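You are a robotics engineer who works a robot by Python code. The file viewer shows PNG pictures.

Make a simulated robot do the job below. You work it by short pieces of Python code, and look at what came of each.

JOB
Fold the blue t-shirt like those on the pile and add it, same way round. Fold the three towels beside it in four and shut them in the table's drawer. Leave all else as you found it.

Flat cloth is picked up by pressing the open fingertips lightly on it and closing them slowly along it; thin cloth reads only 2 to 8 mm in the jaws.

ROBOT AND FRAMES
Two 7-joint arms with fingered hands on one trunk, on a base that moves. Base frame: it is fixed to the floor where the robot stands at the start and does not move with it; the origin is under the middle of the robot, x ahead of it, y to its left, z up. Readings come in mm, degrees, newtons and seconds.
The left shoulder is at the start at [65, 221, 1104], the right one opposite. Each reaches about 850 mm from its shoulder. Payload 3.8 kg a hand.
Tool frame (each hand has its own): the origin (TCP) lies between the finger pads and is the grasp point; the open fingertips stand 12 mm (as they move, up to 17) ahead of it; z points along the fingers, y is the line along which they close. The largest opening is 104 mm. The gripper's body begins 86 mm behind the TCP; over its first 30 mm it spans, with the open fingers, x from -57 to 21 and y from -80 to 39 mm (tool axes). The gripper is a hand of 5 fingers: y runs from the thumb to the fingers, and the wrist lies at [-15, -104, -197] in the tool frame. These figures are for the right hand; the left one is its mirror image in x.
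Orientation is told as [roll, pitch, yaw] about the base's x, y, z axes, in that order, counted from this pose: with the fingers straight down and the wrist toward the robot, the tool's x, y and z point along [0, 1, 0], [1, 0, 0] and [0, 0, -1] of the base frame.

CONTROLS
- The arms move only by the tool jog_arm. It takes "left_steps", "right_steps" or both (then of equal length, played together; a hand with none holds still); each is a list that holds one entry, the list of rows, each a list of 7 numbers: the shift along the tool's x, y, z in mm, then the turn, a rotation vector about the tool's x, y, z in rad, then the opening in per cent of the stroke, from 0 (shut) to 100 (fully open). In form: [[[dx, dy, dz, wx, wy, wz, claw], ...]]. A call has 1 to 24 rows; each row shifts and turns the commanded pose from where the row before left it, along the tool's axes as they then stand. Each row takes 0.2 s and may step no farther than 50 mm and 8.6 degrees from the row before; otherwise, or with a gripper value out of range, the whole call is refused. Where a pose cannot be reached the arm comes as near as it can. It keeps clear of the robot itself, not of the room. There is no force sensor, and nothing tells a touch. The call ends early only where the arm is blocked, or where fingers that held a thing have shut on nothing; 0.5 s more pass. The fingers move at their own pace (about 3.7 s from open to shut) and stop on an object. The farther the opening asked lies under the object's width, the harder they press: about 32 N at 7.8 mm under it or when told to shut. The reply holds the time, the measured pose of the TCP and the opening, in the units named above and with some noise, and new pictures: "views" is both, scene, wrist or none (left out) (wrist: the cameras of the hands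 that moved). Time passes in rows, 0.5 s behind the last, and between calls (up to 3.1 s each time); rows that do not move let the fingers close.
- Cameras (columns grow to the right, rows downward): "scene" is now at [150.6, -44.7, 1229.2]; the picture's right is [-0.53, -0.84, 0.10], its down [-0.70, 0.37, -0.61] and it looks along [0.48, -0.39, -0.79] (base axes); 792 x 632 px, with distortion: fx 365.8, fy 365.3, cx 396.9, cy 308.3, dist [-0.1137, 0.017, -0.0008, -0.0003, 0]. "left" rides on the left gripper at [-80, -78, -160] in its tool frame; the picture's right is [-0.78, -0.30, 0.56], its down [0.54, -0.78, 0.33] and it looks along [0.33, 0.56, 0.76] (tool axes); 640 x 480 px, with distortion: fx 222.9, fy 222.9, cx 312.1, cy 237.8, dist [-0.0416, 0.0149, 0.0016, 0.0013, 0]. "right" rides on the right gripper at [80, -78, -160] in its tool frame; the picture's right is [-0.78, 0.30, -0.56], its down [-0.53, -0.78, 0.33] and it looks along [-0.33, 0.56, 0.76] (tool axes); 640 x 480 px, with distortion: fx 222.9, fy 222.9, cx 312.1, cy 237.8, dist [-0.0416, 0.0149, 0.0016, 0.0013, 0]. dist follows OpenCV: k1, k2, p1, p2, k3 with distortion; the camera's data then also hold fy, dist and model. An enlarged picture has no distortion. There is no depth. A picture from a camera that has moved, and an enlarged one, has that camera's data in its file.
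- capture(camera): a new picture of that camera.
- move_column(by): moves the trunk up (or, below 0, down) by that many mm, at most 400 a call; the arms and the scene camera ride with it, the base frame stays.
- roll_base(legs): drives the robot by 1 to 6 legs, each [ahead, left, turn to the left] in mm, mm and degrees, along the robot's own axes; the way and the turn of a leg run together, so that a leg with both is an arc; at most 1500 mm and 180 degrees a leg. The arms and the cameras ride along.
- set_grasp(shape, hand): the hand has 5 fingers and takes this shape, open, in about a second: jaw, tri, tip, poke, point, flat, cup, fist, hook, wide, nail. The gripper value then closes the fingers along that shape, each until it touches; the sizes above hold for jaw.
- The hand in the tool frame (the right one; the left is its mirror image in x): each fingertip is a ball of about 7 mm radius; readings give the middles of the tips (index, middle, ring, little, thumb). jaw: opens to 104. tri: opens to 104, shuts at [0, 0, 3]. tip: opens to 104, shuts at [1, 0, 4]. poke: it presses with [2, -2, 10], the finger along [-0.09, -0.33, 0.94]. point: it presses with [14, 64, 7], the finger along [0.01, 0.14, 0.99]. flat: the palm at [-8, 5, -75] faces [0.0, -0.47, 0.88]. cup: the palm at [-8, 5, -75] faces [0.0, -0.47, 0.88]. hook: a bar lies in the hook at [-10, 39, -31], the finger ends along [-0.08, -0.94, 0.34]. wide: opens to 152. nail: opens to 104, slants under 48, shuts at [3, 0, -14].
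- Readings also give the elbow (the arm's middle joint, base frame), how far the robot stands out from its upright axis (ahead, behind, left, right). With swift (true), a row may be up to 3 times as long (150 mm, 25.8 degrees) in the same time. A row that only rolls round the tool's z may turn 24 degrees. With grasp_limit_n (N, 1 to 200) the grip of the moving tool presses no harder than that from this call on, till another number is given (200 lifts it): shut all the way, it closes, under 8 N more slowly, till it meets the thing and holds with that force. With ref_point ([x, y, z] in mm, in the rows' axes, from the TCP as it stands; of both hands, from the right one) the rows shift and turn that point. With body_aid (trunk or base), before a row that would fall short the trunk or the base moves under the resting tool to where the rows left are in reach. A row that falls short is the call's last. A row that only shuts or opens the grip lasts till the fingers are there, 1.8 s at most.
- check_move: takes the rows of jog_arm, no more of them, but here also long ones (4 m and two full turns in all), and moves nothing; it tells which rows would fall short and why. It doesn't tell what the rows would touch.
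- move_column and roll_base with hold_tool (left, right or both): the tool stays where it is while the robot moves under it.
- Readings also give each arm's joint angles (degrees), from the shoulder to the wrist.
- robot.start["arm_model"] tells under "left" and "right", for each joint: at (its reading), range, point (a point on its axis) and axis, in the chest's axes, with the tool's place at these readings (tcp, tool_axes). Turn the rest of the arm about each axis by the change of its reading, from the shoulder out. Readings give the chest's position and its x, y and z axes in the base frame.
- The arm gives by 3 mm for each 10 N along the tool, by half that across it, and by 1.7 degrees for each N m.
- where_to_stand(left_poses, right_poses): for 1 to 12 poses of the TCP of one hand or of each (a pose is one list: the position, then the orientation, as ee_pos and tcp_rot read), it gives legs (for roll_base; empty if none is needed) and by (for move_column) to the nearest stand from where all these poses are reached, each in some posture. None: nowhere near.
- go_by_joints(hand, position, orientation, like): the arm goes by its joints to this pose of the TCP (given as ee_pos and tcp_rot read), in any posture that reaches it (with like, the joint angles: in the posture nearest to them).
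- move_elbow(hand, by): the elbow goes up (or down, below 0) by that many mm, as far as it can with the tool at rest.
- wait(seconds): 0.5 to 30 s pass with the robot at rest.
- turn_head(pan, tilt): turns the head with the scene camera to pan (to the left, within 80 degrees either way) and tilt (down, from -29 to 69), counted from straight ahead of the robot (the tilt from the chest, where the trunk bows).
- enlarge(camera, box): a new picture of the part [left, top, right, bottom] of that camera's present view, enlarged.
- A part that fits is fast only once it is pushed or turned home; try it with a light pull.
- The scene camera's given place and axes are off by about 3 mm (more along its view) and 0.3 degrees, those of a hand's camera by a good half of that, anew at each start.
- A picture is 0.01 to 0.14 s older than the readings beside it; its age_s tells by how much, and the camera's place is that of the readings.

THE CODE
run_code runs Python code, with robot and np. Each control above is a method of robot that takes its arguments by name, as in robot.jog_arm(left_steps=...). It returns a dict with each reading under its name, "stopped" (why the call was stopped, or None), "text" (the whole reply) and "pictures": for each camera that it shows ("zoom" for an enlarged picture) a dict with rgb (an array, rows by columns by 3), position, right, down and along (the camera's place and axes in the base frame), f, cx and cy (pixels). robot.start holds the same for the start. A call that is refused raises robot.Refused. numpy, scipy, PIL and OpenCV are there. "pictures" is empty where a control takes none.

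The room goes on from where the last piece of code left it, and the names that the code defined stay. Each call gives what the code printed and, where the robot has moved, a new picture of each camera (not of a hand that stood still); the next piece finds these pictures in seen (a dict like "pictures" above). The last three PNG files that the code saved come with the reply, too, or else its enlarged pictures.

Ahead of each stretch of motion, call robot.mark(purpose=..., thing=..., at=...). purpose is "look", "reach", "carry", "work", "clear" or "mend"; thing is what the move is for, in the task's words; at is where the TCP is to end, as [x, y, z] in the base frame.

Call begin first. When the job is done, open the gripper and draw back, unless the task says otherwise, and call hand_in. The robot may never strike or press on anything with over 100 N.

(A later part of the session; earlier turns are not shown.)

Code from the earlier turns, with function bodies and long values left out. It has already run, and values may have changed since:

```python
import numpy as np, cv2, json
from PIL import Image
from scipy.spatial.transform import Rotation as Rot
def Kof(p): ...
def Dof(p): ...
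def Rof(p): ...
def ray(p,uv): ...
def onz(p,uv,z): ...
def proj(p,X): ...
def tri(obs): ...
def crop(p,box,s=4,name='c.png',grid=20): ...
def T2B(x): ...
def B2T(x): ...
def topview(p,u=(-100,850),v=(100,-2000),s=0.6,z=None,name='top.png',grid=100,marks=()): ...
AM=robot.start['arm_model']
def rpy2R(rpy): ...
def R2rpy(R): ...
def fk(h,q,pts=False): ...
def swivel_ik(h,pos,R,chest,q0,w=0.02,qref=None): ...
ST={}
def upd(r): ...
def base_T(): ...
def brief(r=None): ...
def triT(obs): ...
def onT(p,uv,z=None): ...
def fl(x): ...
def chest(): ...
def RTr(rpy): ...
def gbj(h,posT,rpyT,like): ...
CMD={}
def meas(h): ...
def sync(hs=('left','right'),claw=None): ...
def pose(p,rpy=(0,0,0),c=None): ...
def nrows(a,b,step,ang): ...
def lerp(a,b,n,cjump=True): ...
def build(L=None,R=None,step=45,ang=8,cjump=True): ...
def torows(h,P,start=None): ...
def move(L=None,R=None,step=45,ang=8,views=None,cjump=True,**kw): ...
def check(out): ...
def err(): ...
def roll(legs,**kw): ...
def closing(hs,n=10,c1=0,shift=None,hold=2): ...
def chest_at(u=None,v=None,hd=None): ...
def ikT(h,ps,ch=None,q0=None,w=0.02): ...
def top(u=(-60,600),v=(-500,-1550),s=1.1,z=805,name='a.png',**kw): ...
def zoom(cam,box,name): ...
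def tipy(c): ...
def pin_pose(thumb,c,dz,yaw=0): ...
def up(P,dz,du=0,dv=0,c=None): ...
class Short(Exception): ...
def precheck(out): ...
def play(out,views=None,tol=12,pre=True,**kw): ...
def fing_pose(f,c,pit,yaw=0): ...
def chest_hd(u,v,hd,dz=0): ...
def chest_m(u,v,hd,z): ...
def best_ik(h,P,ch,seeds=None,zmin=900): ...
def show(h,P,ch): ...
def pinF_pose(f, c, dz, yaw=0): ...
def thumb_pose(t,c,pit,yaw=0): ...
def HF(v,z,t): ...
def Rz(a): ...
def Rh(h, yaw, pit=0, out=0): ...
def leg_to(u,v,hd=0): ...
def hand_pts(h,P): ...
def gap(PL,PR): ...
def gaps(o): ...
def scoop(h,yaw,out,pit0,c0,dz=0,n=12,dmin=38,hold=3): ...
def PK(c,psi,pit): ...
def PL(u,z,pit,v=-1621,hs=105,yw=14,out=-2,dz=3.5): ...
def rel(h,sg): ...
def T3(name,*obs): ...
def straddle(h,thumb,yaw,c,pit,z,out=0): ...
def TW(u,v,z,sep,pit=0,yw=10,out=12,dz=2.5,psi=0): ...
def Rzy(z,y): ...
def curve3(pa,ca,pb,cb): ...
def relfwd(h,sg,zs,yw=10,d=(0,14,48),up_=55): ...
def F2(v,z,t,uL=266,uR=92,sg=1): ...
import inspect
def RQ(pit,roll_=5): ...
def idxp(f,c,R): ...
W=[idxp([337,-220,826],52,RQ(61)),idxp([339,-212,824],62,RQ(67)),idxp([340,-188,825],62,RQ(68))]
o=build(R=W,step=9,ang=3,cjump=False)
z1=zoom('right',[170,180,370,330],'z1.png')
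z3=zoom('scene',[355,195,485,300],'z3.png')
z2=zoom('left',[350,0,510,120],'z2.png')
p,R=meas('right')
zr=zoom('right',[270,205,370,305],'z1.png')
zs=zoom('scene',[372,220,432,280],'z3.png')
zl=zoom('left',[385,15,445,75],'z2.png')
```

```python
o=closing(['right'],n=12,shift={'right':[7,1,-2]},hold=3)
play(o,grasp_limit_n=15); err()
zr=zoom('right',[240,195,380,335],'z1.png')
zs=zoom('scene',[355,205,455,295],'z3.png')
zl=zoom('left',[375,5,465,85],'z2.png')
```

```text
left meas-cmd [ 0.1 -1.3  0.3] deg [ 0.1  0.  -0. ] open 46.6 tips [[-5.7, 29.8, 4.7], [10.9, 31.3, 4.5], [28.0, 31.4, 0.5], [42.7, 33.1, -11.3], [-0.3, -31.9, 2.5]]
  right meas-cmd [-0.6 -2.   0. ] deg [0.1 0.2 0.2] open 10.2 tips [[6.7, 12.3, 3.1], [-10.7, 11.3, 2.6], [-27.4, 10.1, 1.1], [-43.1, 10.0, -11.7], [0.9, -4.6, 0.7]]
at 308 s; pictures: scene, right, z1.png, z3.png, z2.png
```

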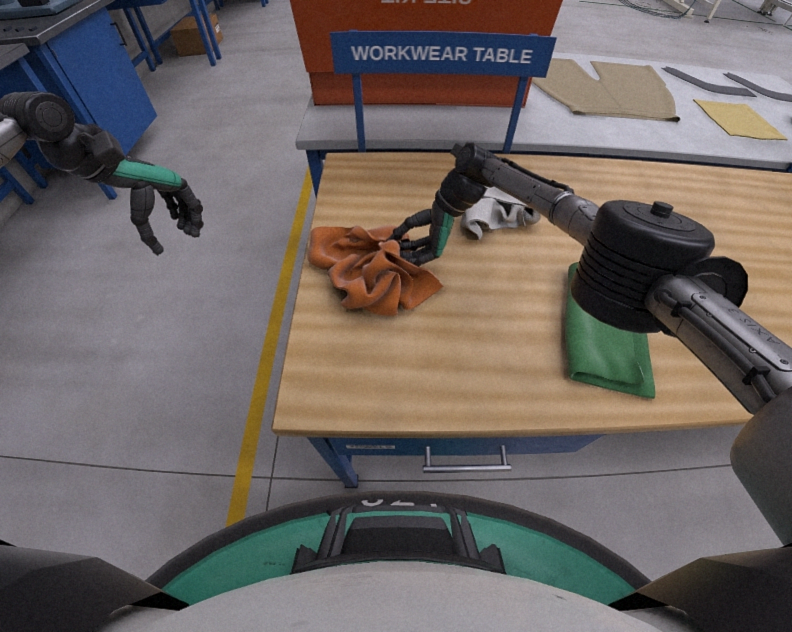

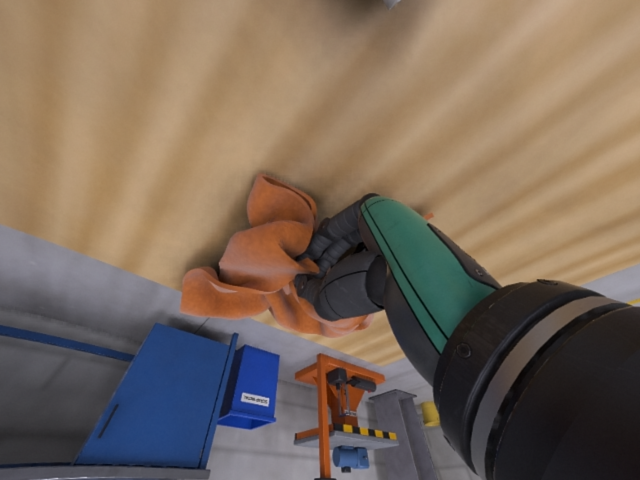

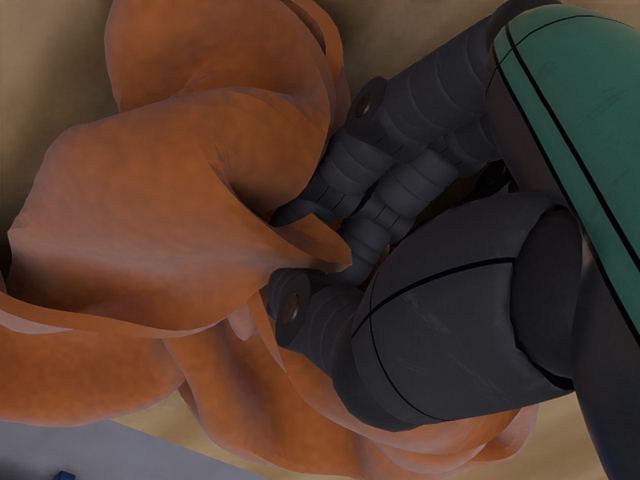

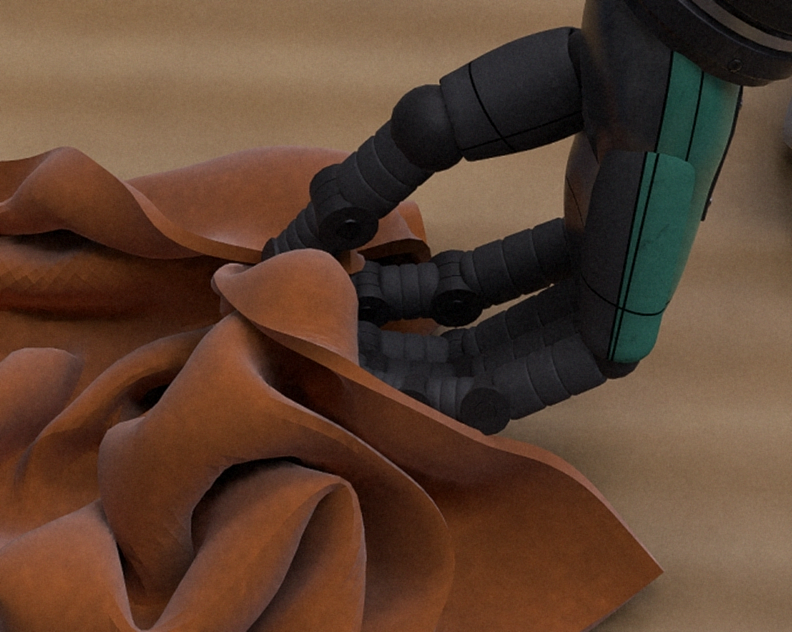

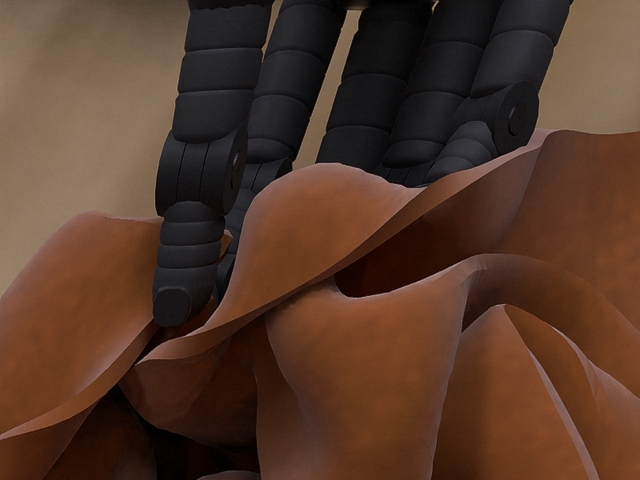

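```python
P0=CMD['right']
W=[pose([346,-178,905],RQ(60,4),0),pose([335,-185,1000],Rh('right',-70,45),0)]
for P in W: show('right',P,chest_at())
robot.mark(purpose='work',thing='orange towel',at=fl(T2B(W[-1][0])))
o=build(R=W,step=[18,32],ang=6); print(len(o['right']))
play(o); err()
zr=zoom('right',[200,180,400,340],'z1.png')
zs=zoom('scene',[300,110,520,330],'z3.png')
```

```text
right [ 346. -178.  905.] [ -8.  60. -97.] margin 27 q [ 66.   4. -51.  38.  68. -83. 113.] elb [  38. -413. 1125.]
   right [ 335. -185. 1000.] [  0.  45. -70.] margin 26 q [ 87.   7. -81.  43.  87. -89. 106.] elb [  60. -420. 1213.]
8
  left meas-cmd [-0.  -1.2  0.3] deg [ 0.1  0.  -0. ] open 46.6 tips [[-5.7, 29.8, 4.7], [10.9, 31.3, 4.5], [28.0, 31.4, 0.5], [42.7, 33.1, -11.3], [-0.3, -31.9, 2.5]]
  right meas-cmd [-0.2 -1.9 -0.1] deg [-0.  -0.2  0.2] open 5.8 tips [[6.4, 12.4, 4.7], [-10.4, 8.1, 2.2], [-28.1, 5.7, -0.2], [-42.1, 7.6, -11.9], [0.8, -2.5, 0.6]]
at 310 s; pictures: scene, right, z1.png, z3.png
```

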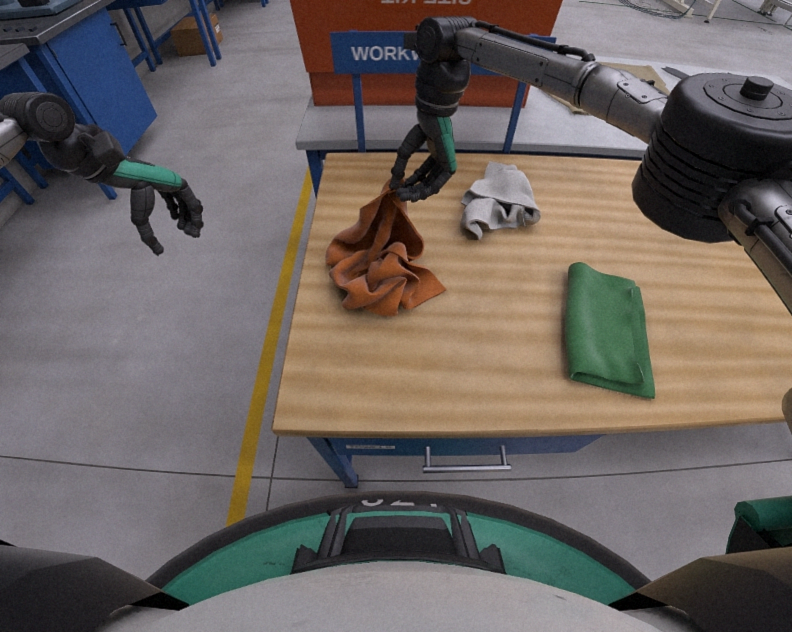

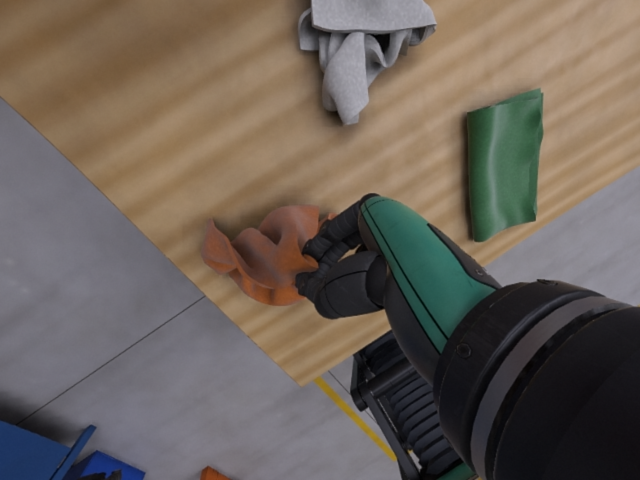

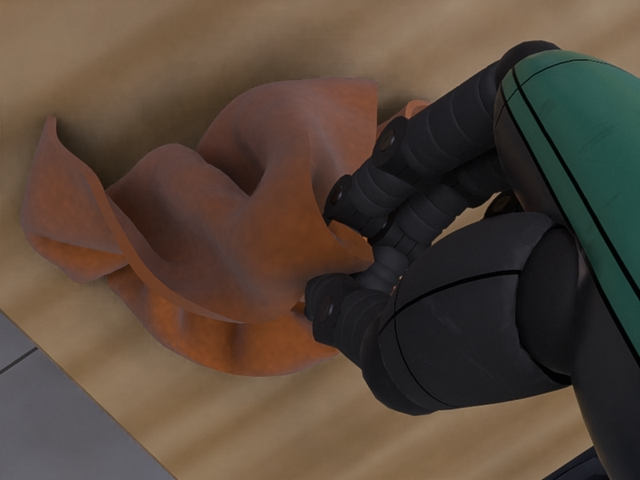

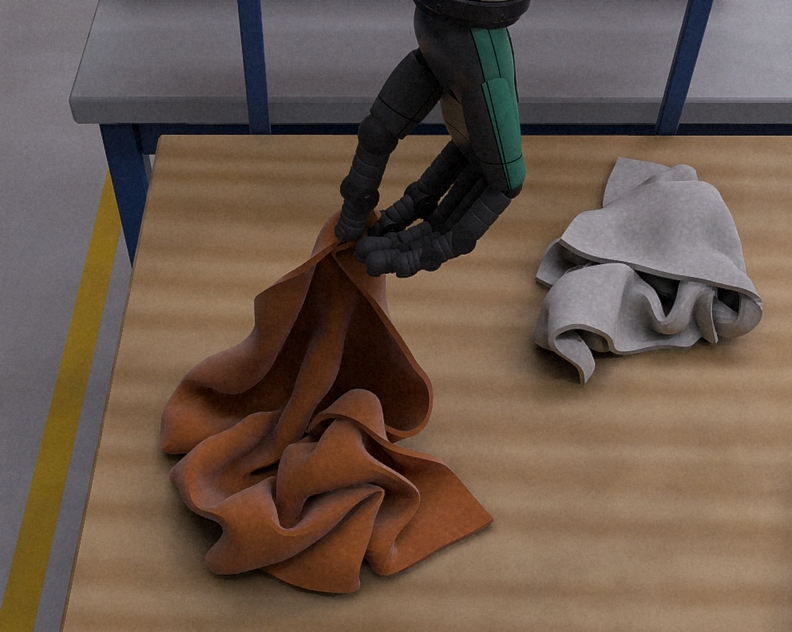

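```python
zr=zoom('right',[275,230,345,300],'z1.png')
zs=zoom('scene',[372,165,432,215],'z3.png')
pl=robot.capture(camera='left')['pictures']['left']; Image.fromarray(pl['rgb']).resize((1280,960),Image.LANCZOS).save('l.png')
```

```text
at 310 s; pictures: z1.png, z3.png, l.png
```

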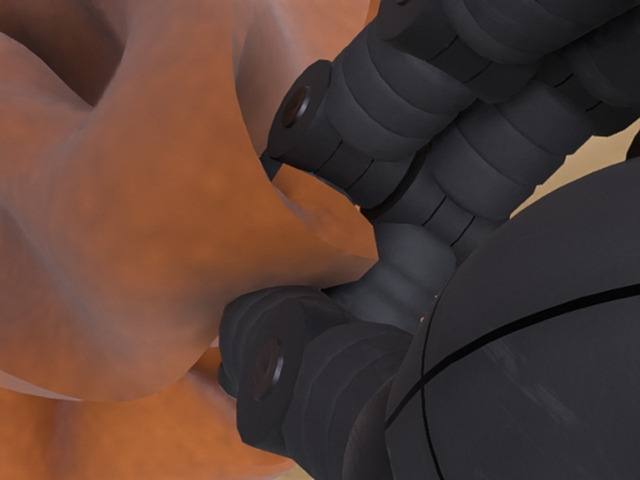

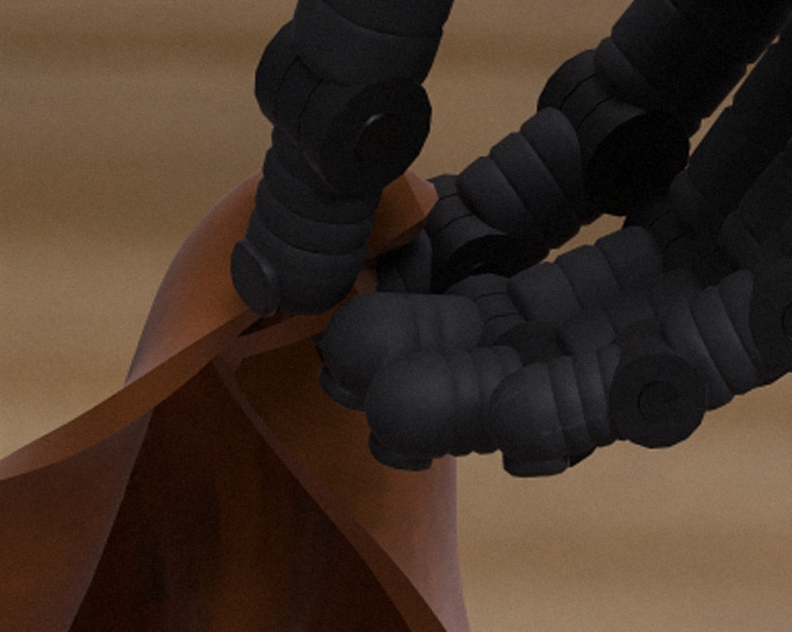

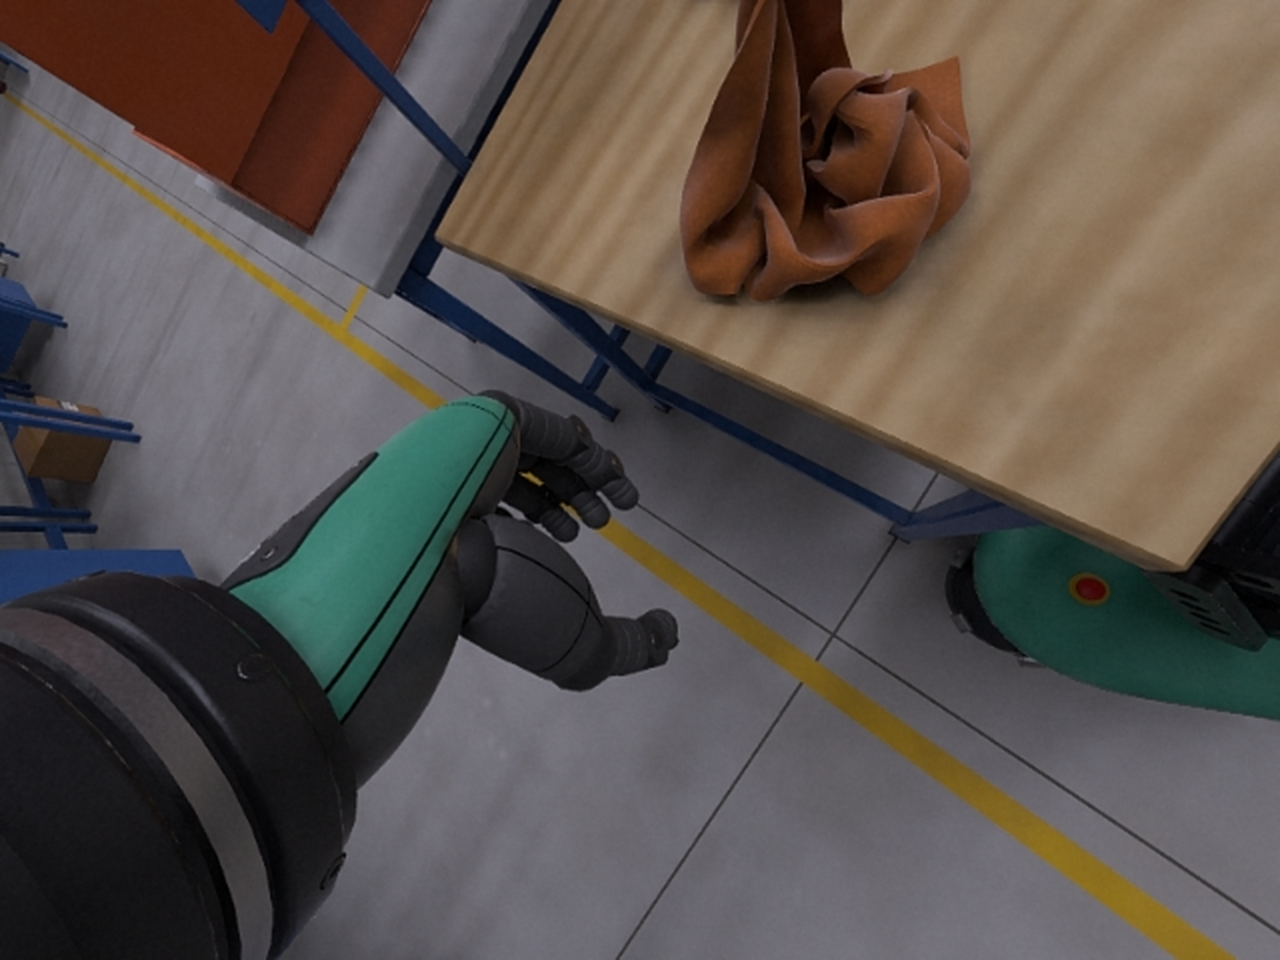

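```python
ch=chest_at()
for P in [pose([250,-230,1320],Rh('right',-70,50),0),pose([220,-230,1320],Rh('right',-80,55),0),pose([220,-230,1320],Rh('right',-70,45),0),pose([220,-230,1320],Rh('right',-60,40),0),pose([250,-220,1340],Rh('right',-80,60),0)]:
    show('right',P,ch)
def Rhand(h,yawz,elev=0,roll_=0):
    # handshake pose: tool z points at azimuth yawz (deg, + left), elev down; y toward outside (left for left hand)
    s=1 if h=='left' else -1
    z=np.array([np.cos(np.radians(yawz))*np.cos(np.radians(elev)),np.sin(np.radians(yawz))*np.cos(np.radians(elev)),-np.sin(np.radians(elev))])
    y=s*np.array([-np.sin(np.radians(yawz)),np.cos(np.radians(yawz)),0]); x=np.cross(y,z)
    return np.c_[x,y,z]@Rot.from_euler('z',roll_,degrees=True).as_matrix()
for yz in (0,-20,-40,-60):
    for el in (0,25):
        print(yz,el,end=''); show('left',pose([210,-230,1050],Rhand('left',yz,el),40),ch)
```

```text
right [ 250. -230. 1320.] [  0.  50. -70.] margin 10 q [ 130.   17. -104.   53.  132. -105.  110.] elb [   3. -474. 1406.]
   right [ 220. -230. 1320.] [  0.  55. -80.] margin 13 q [ 124.   29.  -89.   71.  126. -102.  131.] elb [  -0. -531. 1380.]
   right [ 220. -230. 1320.] [  0.  45. -70.] margin 12 q [ 136.   20. -108.   64.  134. -103.  114.] elb [ -17. -489. 1426.]
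   right [ 220. -230. 1320.] [ -0.  40. -60.] margin 10 q [ 136.   16. -109.   60.  131. -105.  103.] elb [ -15. -470. 1431.]
   right [ 250. -220. 1340.] [  0.  60. -80.] margin 13 q [ 125.   23.  -92.   58.  131. -102.  125.] elb [   7. -502. 1387.]
0 0   left [ 210. -230. 1050.] [-90.   0.  90.] margin 8 q [ 16. -12. -57.  89. -87. -96. 164.] elb [-155.  -58.  972.]
0 25   left [ 210. -230. 1050.] [-65.   0.  90.] margin 6 q [  20.  -17.  -54.   96.  -71. -106.  138.] elb [-138.  -81.  986.]
-20 0   left [ 210. -230. 1050.] [-90.   0.  70.] margin 14 q [  1.  -5. -50. 107. -86. -66. 158.] elb [-223.  -22.  952.]
-20 25   left [ 210. -230. 1050.] [-65.   0.  70.] margin 18 q [ 15.  -5. -54. 113. -59. -91. 129.] elb [-156.  -21.  962.]
-40 0   left [ 210. -230. 1050.] [-90.   0.  50.] margin 24 q [ -5.   2. -41. 118. -69. -41. 148.] elb [-254.   18.  949.]
-40 25   left [ 210. -230. 1050.] [-65.   0.  50.] margin 19 q [ 13.   7. -48. 125. -39. -76. 119.] elb [-165.   42.  956.]
-60 0   left [ 210. -230. 1050.] [-90.   0.  30.] margin 22 q [ -6.   7. -29. 122. -19. -21. 109.] elb [-254.   48.  949.]
-60 25   left [ 210. -230. 1050.] [-65.   0.  30.] margin 15 q [ 25.  29. -50. 129.  -9. -63. 121.] elb [-117.  150. 1002.]
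at 310 s; pictures: none, as the robot has not moved
```

```python
print(np.array(AM['right']['range']).round())
for yw,pt in ((-90,70),(-100,70),(-100,85),(-115,80),(-85,80)):
    for p in ([240,-250,1320],[240,-290,1320]):
        show('right',pose(p,Rh('right',yw,pt),0),ch)
```

```text
[[ -66.  170.]
 [ -23.  147.]
 [-147.  147.]
 [   2.  144.]
 [-164.  164.]
 [-115.  115.]
 [-172.  172.]]
   right [ 240. -250. 1320.] [  0.  70. -90.] margin 26 q [119.  40. -87.  78. 130. -89. 137.] elb [ -15. -580. 1350.]
   right [ 240. -290. 1320.] [  0.  70. -90.] margin 21 q [116.  44. -82.  78. 127. -94. 135.] elb [ -21. -597. 1334.]
   right [ 240. -250. 1320.] [  -0.   70. -100.] margin 25 q [126.  43. -94.  85. 131. -82. 147.] elb [ -34. -593. 1365.]
   right [ 240. -290. 1320.] [  -0.   70. -100.] margin 27 q [123.  48. -90.  85. 129. -86. 145.] elb [ -42. -612. 1349.]
   right [ 240. -250. 1320.] [   0.   85. -100.] margin 26 q [113.  52. -83.  93. 131. -71. 146.] elb [ -41. -626. 1314.]
   right [ 240. -290. 1320.] [   0.   85. -100.] margin 29 q [108.  56. -77.  92. 130. -77. 143.] elb [ -52. -640. 1297.]
   right [ 240. -250. 1320.] [   0.   80. -115.] margin 12 q [ 139.   51. -111.  101.  134.  -59.  160.] elb [ -82. -623. 1383.]
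   right [ 240. -290. 1320.] [   0.   80. -115.] margin 12 q [ 131.   57. -100.  101.  129.  -67.  160.] elb [ -84. -645. 1348.]
   right [ 240. -250. 1320.] [ -0.  80. -85.] margin 25 q [106.  42. -73.  78. 129. -90. 133.] elb [  -3. -587. 1304.]
   right [ 240. -290. 1320.] [ -0.  80. -85.] margin 21 q [105.  45. -70.  77. 129. -94. 130.] elb [ -13. -603. 1297.]
at 310 s; pictures: none, as the robot has not moved
```

```python
WR=[pose([305,-205,1150],Rh('right',-80,56),0),pose([245,-250,1330],Rh('right',-92,68),0)]
Lw=pose([105,-95,1065],Rhand('left',-38,15),42)
Lm=lerp(CMD['left'],Lw,2,False)[0]
show('left',Lw,ch)
robot.mark(purpose='work',thing='orange towel',at=fl(T2B(WR[-1][0])))
o=build(L=[Lm,Lw],R=WR,step=32,ang=8,cjump=False); print(len(o['right']),min(gaps(o)))
play(o); brief()
zs=zoom('scene',[280,0,560,330],'z3.png')
zr=zoom('right',[275,230,345,300],'z1.png')
```

```text
left [ 105.  -95. 1065.] [-75.   0.  52.] margin -182 q [-50. -22. -24. 144. -24. -10.  74.] elb [-432.  -92. 1061.]
14 256
left hand would fall short: row 9, 10, 11, 12, 13, 14 (row 9: joint 4 at its end (1 is at the shoulder); short by 7.0 mm and 3.0 degrees; the last pose is in reach with the trunk moved by 100.0 mm; with body_aid the robot looks for a place from which the rows are in reach)
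left fingertips at the last pose, as now bent (base frame): [[675.0, -165.0, 1070.0], [674.0, -160.0, 1054.0], [670.0, -153.0, 1038.0], [664.0, -139.0, 1027.0], [620.0, -192.0, 1064.0]]
right fingertips at the last pose, as now bent (base frame): [[718.0, -375.0, 1316.0], [703.0, -369.0, 1322.0], [688.0, -363.0, 1325.0], [670.0, -368.0, 1327.0], [715.0, -371.0, 1333.0]]
Traceback (most recent call last):
  File "code124", line 7, in <module>
    play(o); brief()
    ~~~~^^^
  File "code33", line 11, in play
    if not ok: print(t); raise Short('precheck')
                         ^^^^^^^^^^^^^^^^^^^^^^^
Short: precheck
at 310 s; pictures: scene
```

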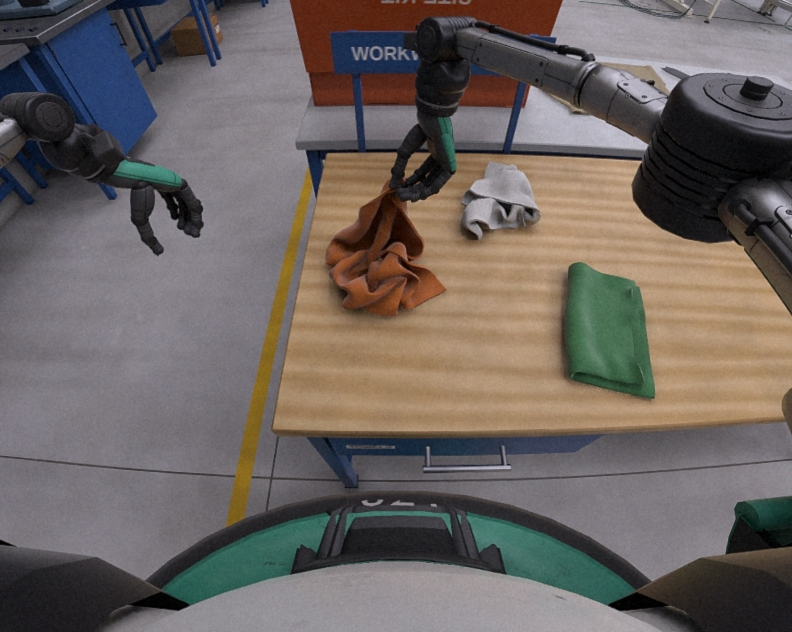

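```python
for p in ([190,-120,1060],[210,-130,1060],[200,-160,1060]):
    for az in (-30,-45):
        show('left',pose(p,Rhand('left',az,12),42),ch)
for p in ([300,-250,1330],[320,-250,1330]):
    show('right',pose(p,Rh('right',-92,68),0),ch)
for az in (-10,-25,-40):
    show('left',pose([290,-260,1050],Rhand('left',az,12),42),ch)
```

```text
left [ 190. -120. 1060.] [-78.   0.  60.] margin 8 q [-13.   6. -32. 136. -54. -53. 125.] elb [-290.   44.  954.]
   left [ 190. -120. 1060.] [-78.   0.  45.] margin 5 q [-14.  15. -23. 139. -26. -43. 112.] elb [-289.   92.  961.]
   left [ 210. -130. 1060.] [-78.   0.  60.] margin 12 q [ -8.   5. -33. 132. -53. -55. 125.] elb [-266.   37.  950.]
   left [ 210. -130. 1060.] [-78.   0.  45.] margin 9 q [ -7.  17. -26. 135. -27. -46. 117.] elb [-256.  101.  958.]
   left [ 200. -160. 1060.] [-78.   0.  60.] margin 14 q [ -7.   4. -39. 130. -58. -58. 129.] elb [-260.   29.  949.]
   left [ 200. -160. 1060.] [-78.   0.  45.] margin 9 q [ -8.  12. -30. 135. -33. -47. 116.] elb [-262.   74.  953.]
   right [ 300. -250. 1330.] [  0.  68. -92.] margin 18 q [116.  28. -83.  56. 123. -97. 132.] elb [  17. -524. 1352.]
   right [ 320. -250. 1330.] [  0.  68. -92.] margin 17 q [116.  23. -84.  47. 123. -98. 127.] elb [  24. -500. 1356.]
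   left [ 290. -260. 1050.] [-78.  -0.  80.] margin 12 q [ 31. -11. -56.  84. -62. -91. 154.] elb [ -86.  -54. 1000.]
   left [ 290. -260. 1050.] [-78.   0.  65.] margin 18 q [ 23.  -5. -51.  97. -58. -74. 145.] elb [-117.  -19.  976.]
   left [ 290. -260. 1050.] [-78.   0.  50.] margin 29 q [ 23.   6. -49. 106. -43. -61. 139.] elb [-116.   35.  972.]
at 310 s; pictures: none, as the robot has not moved
```

```python
WR=[pose([322,-205,1150],Rh('right',-80,56),0),pose([300,-250,1330],Rh('right',-92,68),0)]
Lw=pose([200,-135,1055],Rhand('left',-35,12),42)
Lm=up(lerp(CMD['left'],Lw,2,False)[0],0,du=15)
robot.mark(purpose='work',thing='orange towel',at=fl(T2B(WR[-1][0])))
o=build(L=[Lm,Lw],R=WR,step=32,ang=8,cjump=False); print(len(o['right']),min(gaps(o)))
play(o); brief()
zs=zoom('scene',[280,0,560,330],'z3.png')
zr=zoom('right',[275,230,345,300],'z1.png')
```

```text
16 224
t 314.0 stopped None base(T) [-259.5 -198.8    0.2] chest z 1243.3
  left T [ 200.  -136.3 1055.1] rpyT [-78.2  -0.1  55. ] open 44.9 q [ 23.  40. -60. 134. -39. -78. 156.] elb [-136.  193. 1020.]
  right T [ 299.8 -251.9 1329.9] rpyT [ -0.2  67.9 -92.1] open 5.4 q [114.  28. -79.  57. 121. -98. 132.] elb [  20. -524. 1346.]
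at 315 s; pictures: scene, right, left, z3.png, z1.png
```

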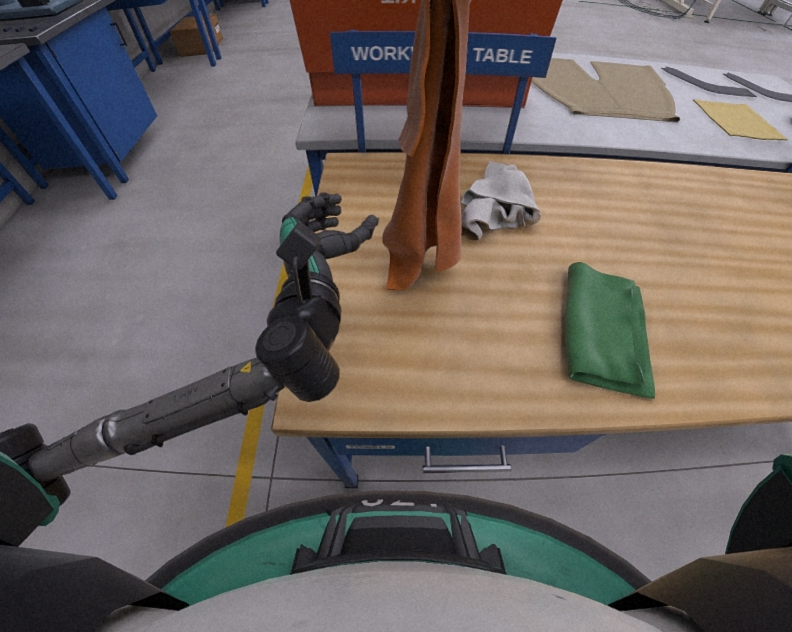

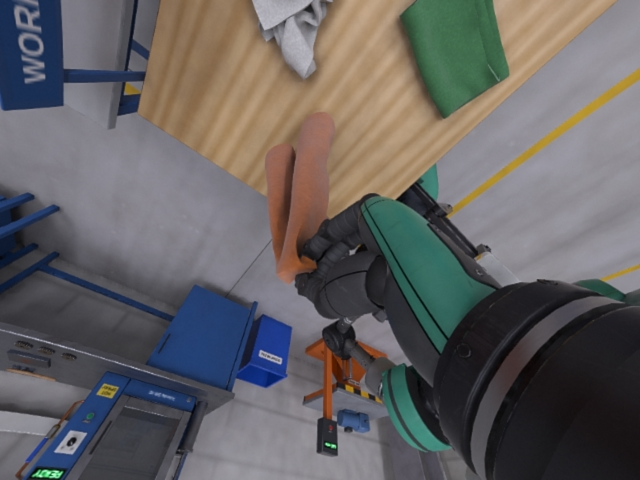

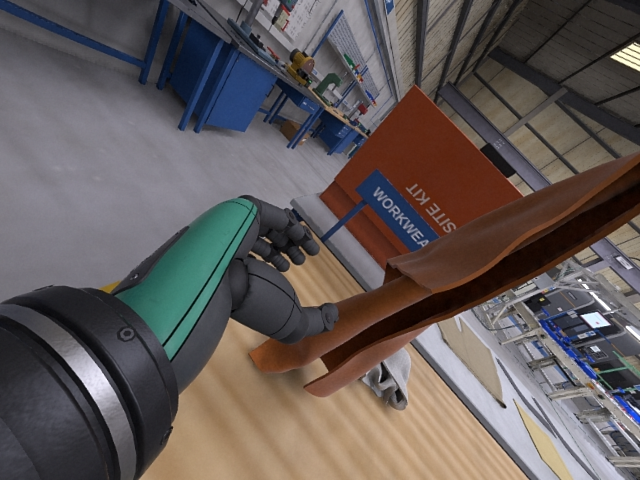

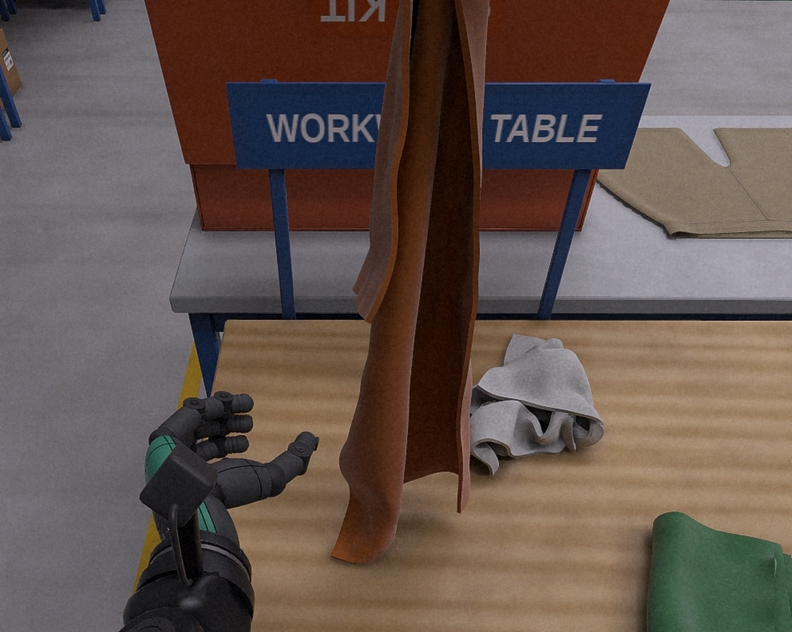

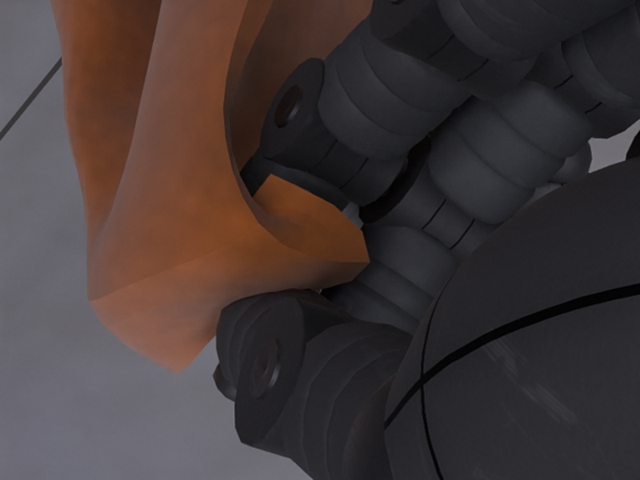

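```python
zs=zoom('scene',[375,60,475,180],'z3.png')
zl=zoom('left',[360,190,520,330],'z2.png')
```

```text
at 318 s; pictures: z3.png, z2.png
```

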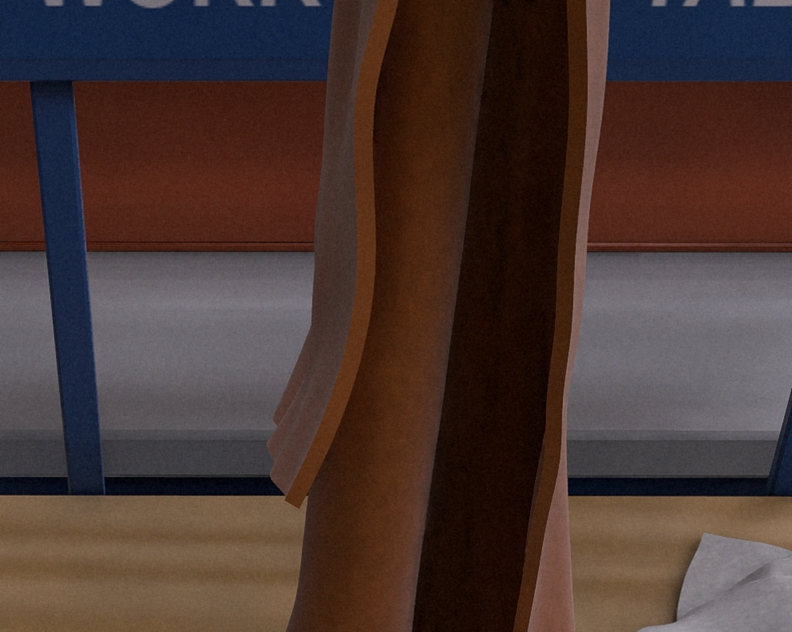

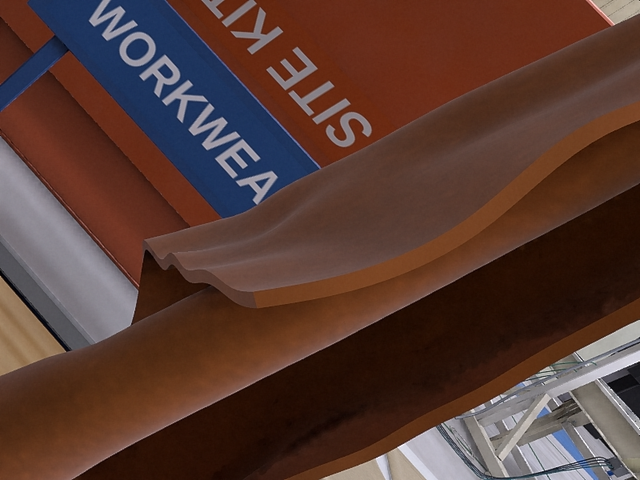

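```python
S=T3('S',(zs,(293,502)),(zl,(255,300)))
T3('far fold',(zs,(275,420)),(zl,(147,243)))
T3('b1',(zs,(268,447)),(zl,(172,262)))
T3('b2',(zs,(272,480)),(zl,(207,275)))
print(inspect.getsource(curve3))
def ray(p,uv):
    a=onT(p,uv,800); c=B2T(np.array(p['position'],float)); d=a-c; return c,d/np.linalg.norm(d)
def cross_curve(pa,pts,pb,poly):
    poly=np.array(poly,float); dense=np.concatenate([np.linspace(poly[i],poly[i+1],20) for i in range(len(poly)-1)])
    for uv in pts:
        best=min(((triT([(pa,uv),(pb,tuple(q))])) for q in dense),key=lambda t:np.max(t[1]))
        print(uv,best[0].round(),np.max(best[1]).round(1))
cross_curve(zs,[(322,440),(350,370),(365,300),(365,150)],zl,[(255,300),(330,288),(420,255),(480,222),(540,165),(600,128),(639,110)])
```

```text
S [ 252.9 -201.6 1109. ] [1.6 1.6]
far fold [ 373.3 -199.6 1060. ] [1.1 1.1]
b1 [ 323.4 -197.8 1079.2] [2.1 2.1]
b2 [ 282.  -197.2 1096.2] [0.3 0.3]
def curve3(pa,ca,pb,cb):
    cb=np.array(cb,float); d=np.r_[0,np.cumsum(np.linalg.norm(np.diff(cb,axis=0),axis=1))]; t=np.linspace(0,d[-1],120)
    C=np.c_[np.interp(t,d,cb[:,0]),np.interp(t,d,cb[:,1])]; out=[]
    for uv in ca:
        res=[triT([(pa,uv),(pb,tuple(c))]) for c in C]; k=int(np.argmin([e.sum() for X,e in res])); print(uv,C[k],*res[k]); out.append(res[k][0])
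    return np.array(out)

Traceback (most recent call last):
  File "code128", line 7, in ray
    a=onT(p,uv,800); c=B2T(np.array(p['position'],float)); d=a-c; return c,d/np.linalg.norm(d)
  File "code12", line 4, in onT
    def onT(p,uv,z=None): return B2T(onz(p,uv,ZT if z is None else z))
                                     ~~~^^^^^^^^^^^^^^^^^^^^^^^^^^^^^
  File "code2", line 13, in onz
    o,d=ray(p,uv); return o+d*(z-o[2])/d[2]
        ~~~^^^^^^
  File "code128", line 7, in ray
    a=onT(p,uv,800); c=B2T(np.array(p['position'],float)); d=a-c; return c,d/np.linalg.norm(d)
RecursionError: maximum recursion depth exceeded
at 318 s; pictures: none, as the robot has not moved
```

```python
def ray(p,uv):
    n=cv2.undistortPointsIter(np.array([[uv]],float),Kof(p),Dof(p),None,None,(cv2.TERM_CRITERIA_COUNT|cv2.TERM_CRITERIA_EPS,50,1e-9))[0,0]
    d=Rof(p)@np.array([n[0],n[1],1.]); return np.array(p['position'],float),d/np.linalg.norm(d)
E=curve3(zs,[(322,440),(350,370),(365,300),(365,150)],zl,[(255,300),(330,288),(420,255),(480,222),(540,165),(600,128),(639,110)])
print('inner fold right silhouette')
curve3(zs,[(432,440),(445,350),(460,250)],zl,[(80,478),(300,350),(500,250),(639,180)])
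cs=B2T(np.array(zs['position'])); cl=B2T(np.array(zl['position'])); print(cs,cl)
for uv in ((308,520),(300,590)):
    o_,d_=ray(zs,uv); print([B2T(o_+d_*k).round() for k in (480,520,560)])
```

```text
(322, 440) [291.2 294.2] [ 268.8 -210.2 1115.1] [0. 0.]
(350, 370) [358.6 277.5] [ 272.5 -216.8 1131.5] [0. 0.]
(365, 300) [423.7 253. ] [ 273.5 -219.8 1148.3] [0.1 0.1]
(365, 150) [529.2 175.3] [ 281.  -218.4 1179. ] [0.1 0.1]
inner fold right silhouette
(432, 440) [291.8 354.8] [ 305.1 -242.7 1093.8] [0.3 0.3]
(445, 350) [362.9 318.5] [ 306.7 -243.9 1118.8] [0.2 0.2]
(460, 250) [434.4 282.8] [ 311.7 -246.3 1141.9] [0.2 0.2]
[-160.  -194.2 1364.6] [  40.8 -118.8 1165.8]
[array([ 245., -206., 1107.]), array([ 279., -207., 1086.]), array([ 313., -208., 1065.])]
[array([ 236., -205., 1093.]), array([ 269., -205., 1071.]), array([ 302., -206., 1048.])]
at 318 s; pictures: none, as the robot has not moved
```

```python
RL=Rhand('left',-25,18)
def thp(t,R,c): return (np.array(t,float)-R@[0,-tipy(c),3.0],R,c)
W=[thp([228,-222,1128],RL,42),thp([255,-227,1127],RL,42),thp([284,-224,1122],RL,42)]
show('left',W[-1],ch)
robot.mark(purpose='reach',thing='orange towel',at=fl(T2B(W[-1][0])))
o=build(L=W,step=[35,28,16]); print(len(o['left']),min(gaps(o)))
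play(o); err()
zs=zoom('scene',[350,60,490,200],'z3.png')
zl=zoom('left',[260,190,420,330],'z2.png')
```

```text
left [ 294. -196. 1123.] [-72.   0.  65.] margin 26 q [ 31.   3. -46. 112. -40. -86. 129.] elb [-77.  23. 993.]
6 113
  left meas-cmd [ 1.2 -2.3 -0.5] deg [-0.  -0.1 -0.1] open 44.9 tips [[-5.9, 28.3, 4.1], [11.8, 29.7, 4.0], [28.2, 30.3, 0.0], [42.4, 32.0, -11.8], [0.2, -30.7, 3.4]]
  right meas-cmd [-0.1 -2.6  0.1] deg [-0.1  0.1  0.1] open 5.4 tips [[6.7, 12.1, 4.4], [-10.4, 6.9, 1.9], [-28.0, 4.7, 0.0], [-42.1, 7.6, -11.9], [0.8, -2.5, 0.6]]
at 320 s; pictures: scene, left, z3.png, z2.png
```

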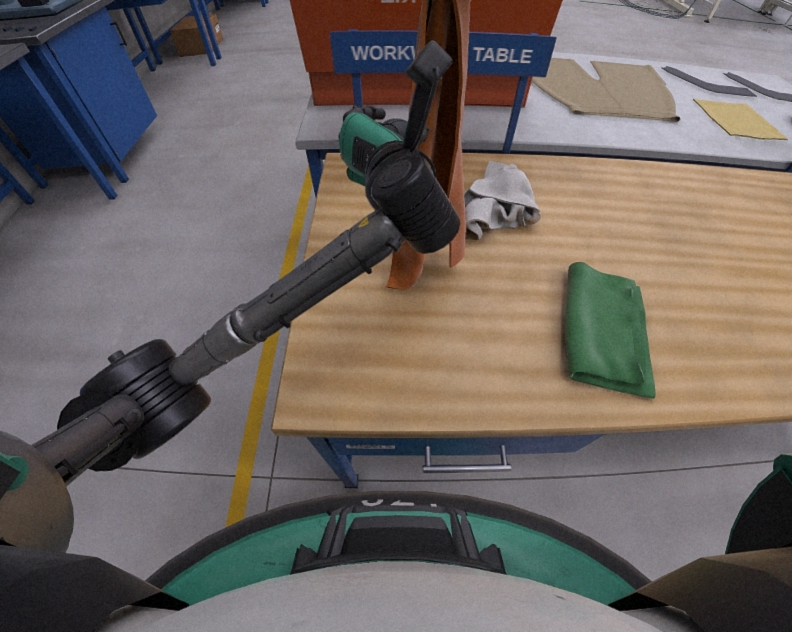

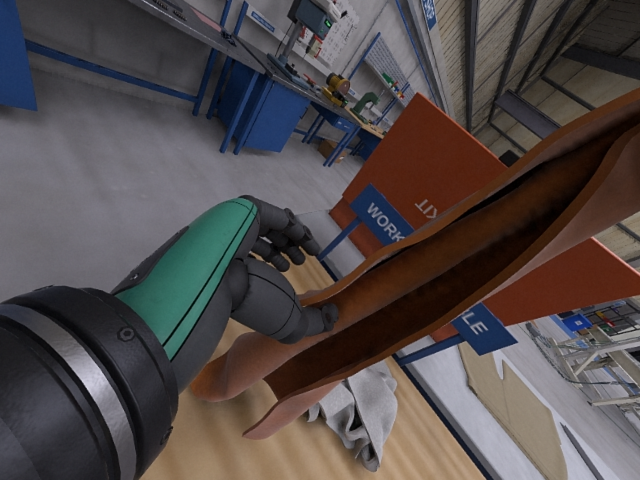

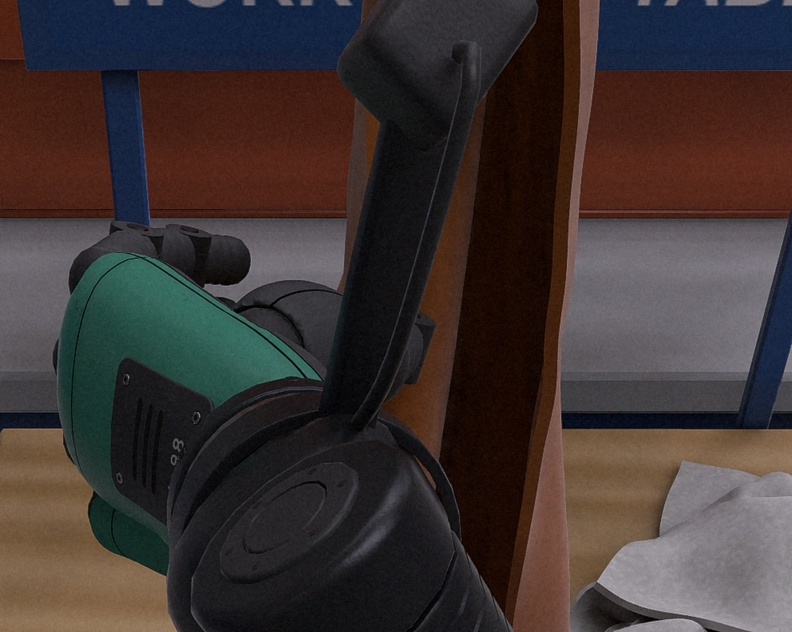

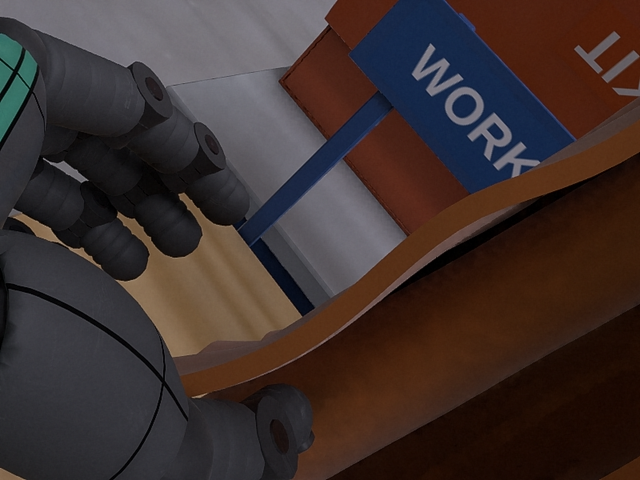

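```python
pts=np.vstack([S,E,[282,-197.2,1096.2],[323.4,-197.8,1079.2],[373.3,-199.6,1060]])
uv=proj(zl,[T2B(p) for p in pts]); print(uv)
p,R=meas('left'); print([(R.T@(q-p)).round() for q in pts])
im=zl['rgb'].copy()
for q in uv: cv2.circle(im,(int(q[0]),int(q[1])),3,(0,255,0),-1)
Image.fromarray(im).save('z2.png')
zr=zoom('right',[240,100,400,330],'z1.png')
```

```text
[[111.6 416.7]
 [193.3 405.2]
 [262.2 390.9]
 [322.1 364.8]
 [437.5 268.8]
 [155.3 371.9]
 [212.8 344.2]
 [263.6 322.1]]
[array([ 24., -20., -31.]), array([ 13., -21., -16.]), array([ -5., -26., -15.]), array([-21., -28., -18.]), array([-53., -24., -21.]), array([29., -4., -4.]), array([33., 13., 37.]), array([37., 32., 87.])]
at 321 s; pictures: z2.png, z1.png
```

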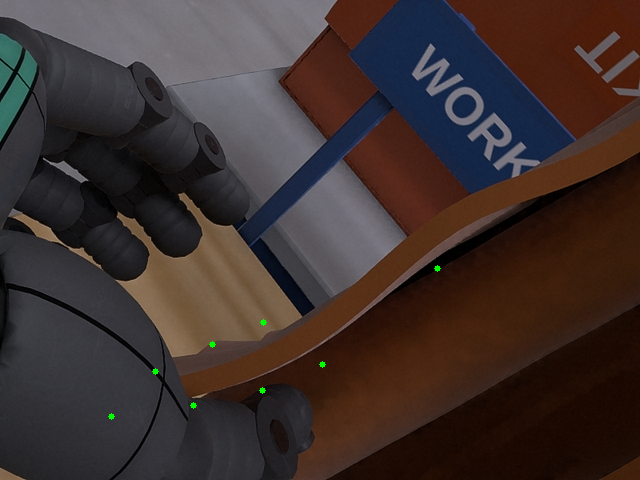

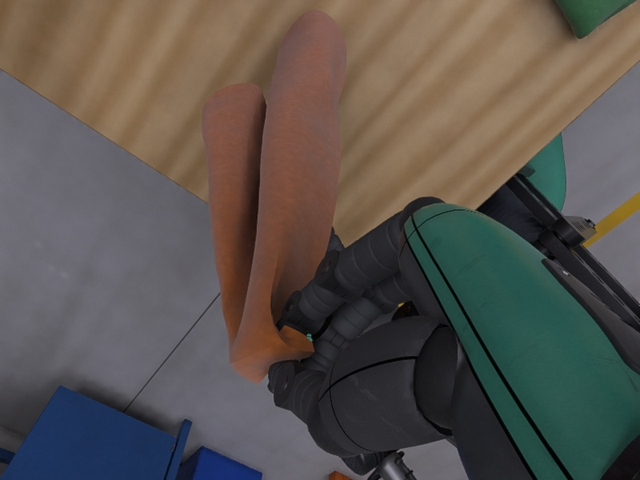

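```python
o=closing(['left'],n=8,shift={'left':RL@[2,-12,7]},hold=3)
play(o,grasp_limit_n=15); err()
zl=zoom('left',[260,190,420,330],'z2.png')
zr=zoom('right',[275,230,345,300],'z1.png')
```

```text
left meas-cmd [ 0.8 -1.9  0. ] deg [-0.  -0.1 -0. ] open 0.0 tips [[-5.9, 4.0, 4.5], [12.2, 3.3, 6.2], [28.2, 0.5, 0.6], [43.4, 0.4, -12.6], [0.4, -12.1, 4.3]]
  right meas-cmd [-0.3 -2.5  0.1] deg [-0.1  0.1  0.1] open 5.4 tips [[6.7, 12.1, 4.4], [-10.4, 6.9, 1.9], [-28.0, 4.7, 0.0], [-42.1, 7.6, -11.9], [0.8, -2.5, 0.6]]
at 324 s; pictures: scene, left, z2.png, z1.png
```

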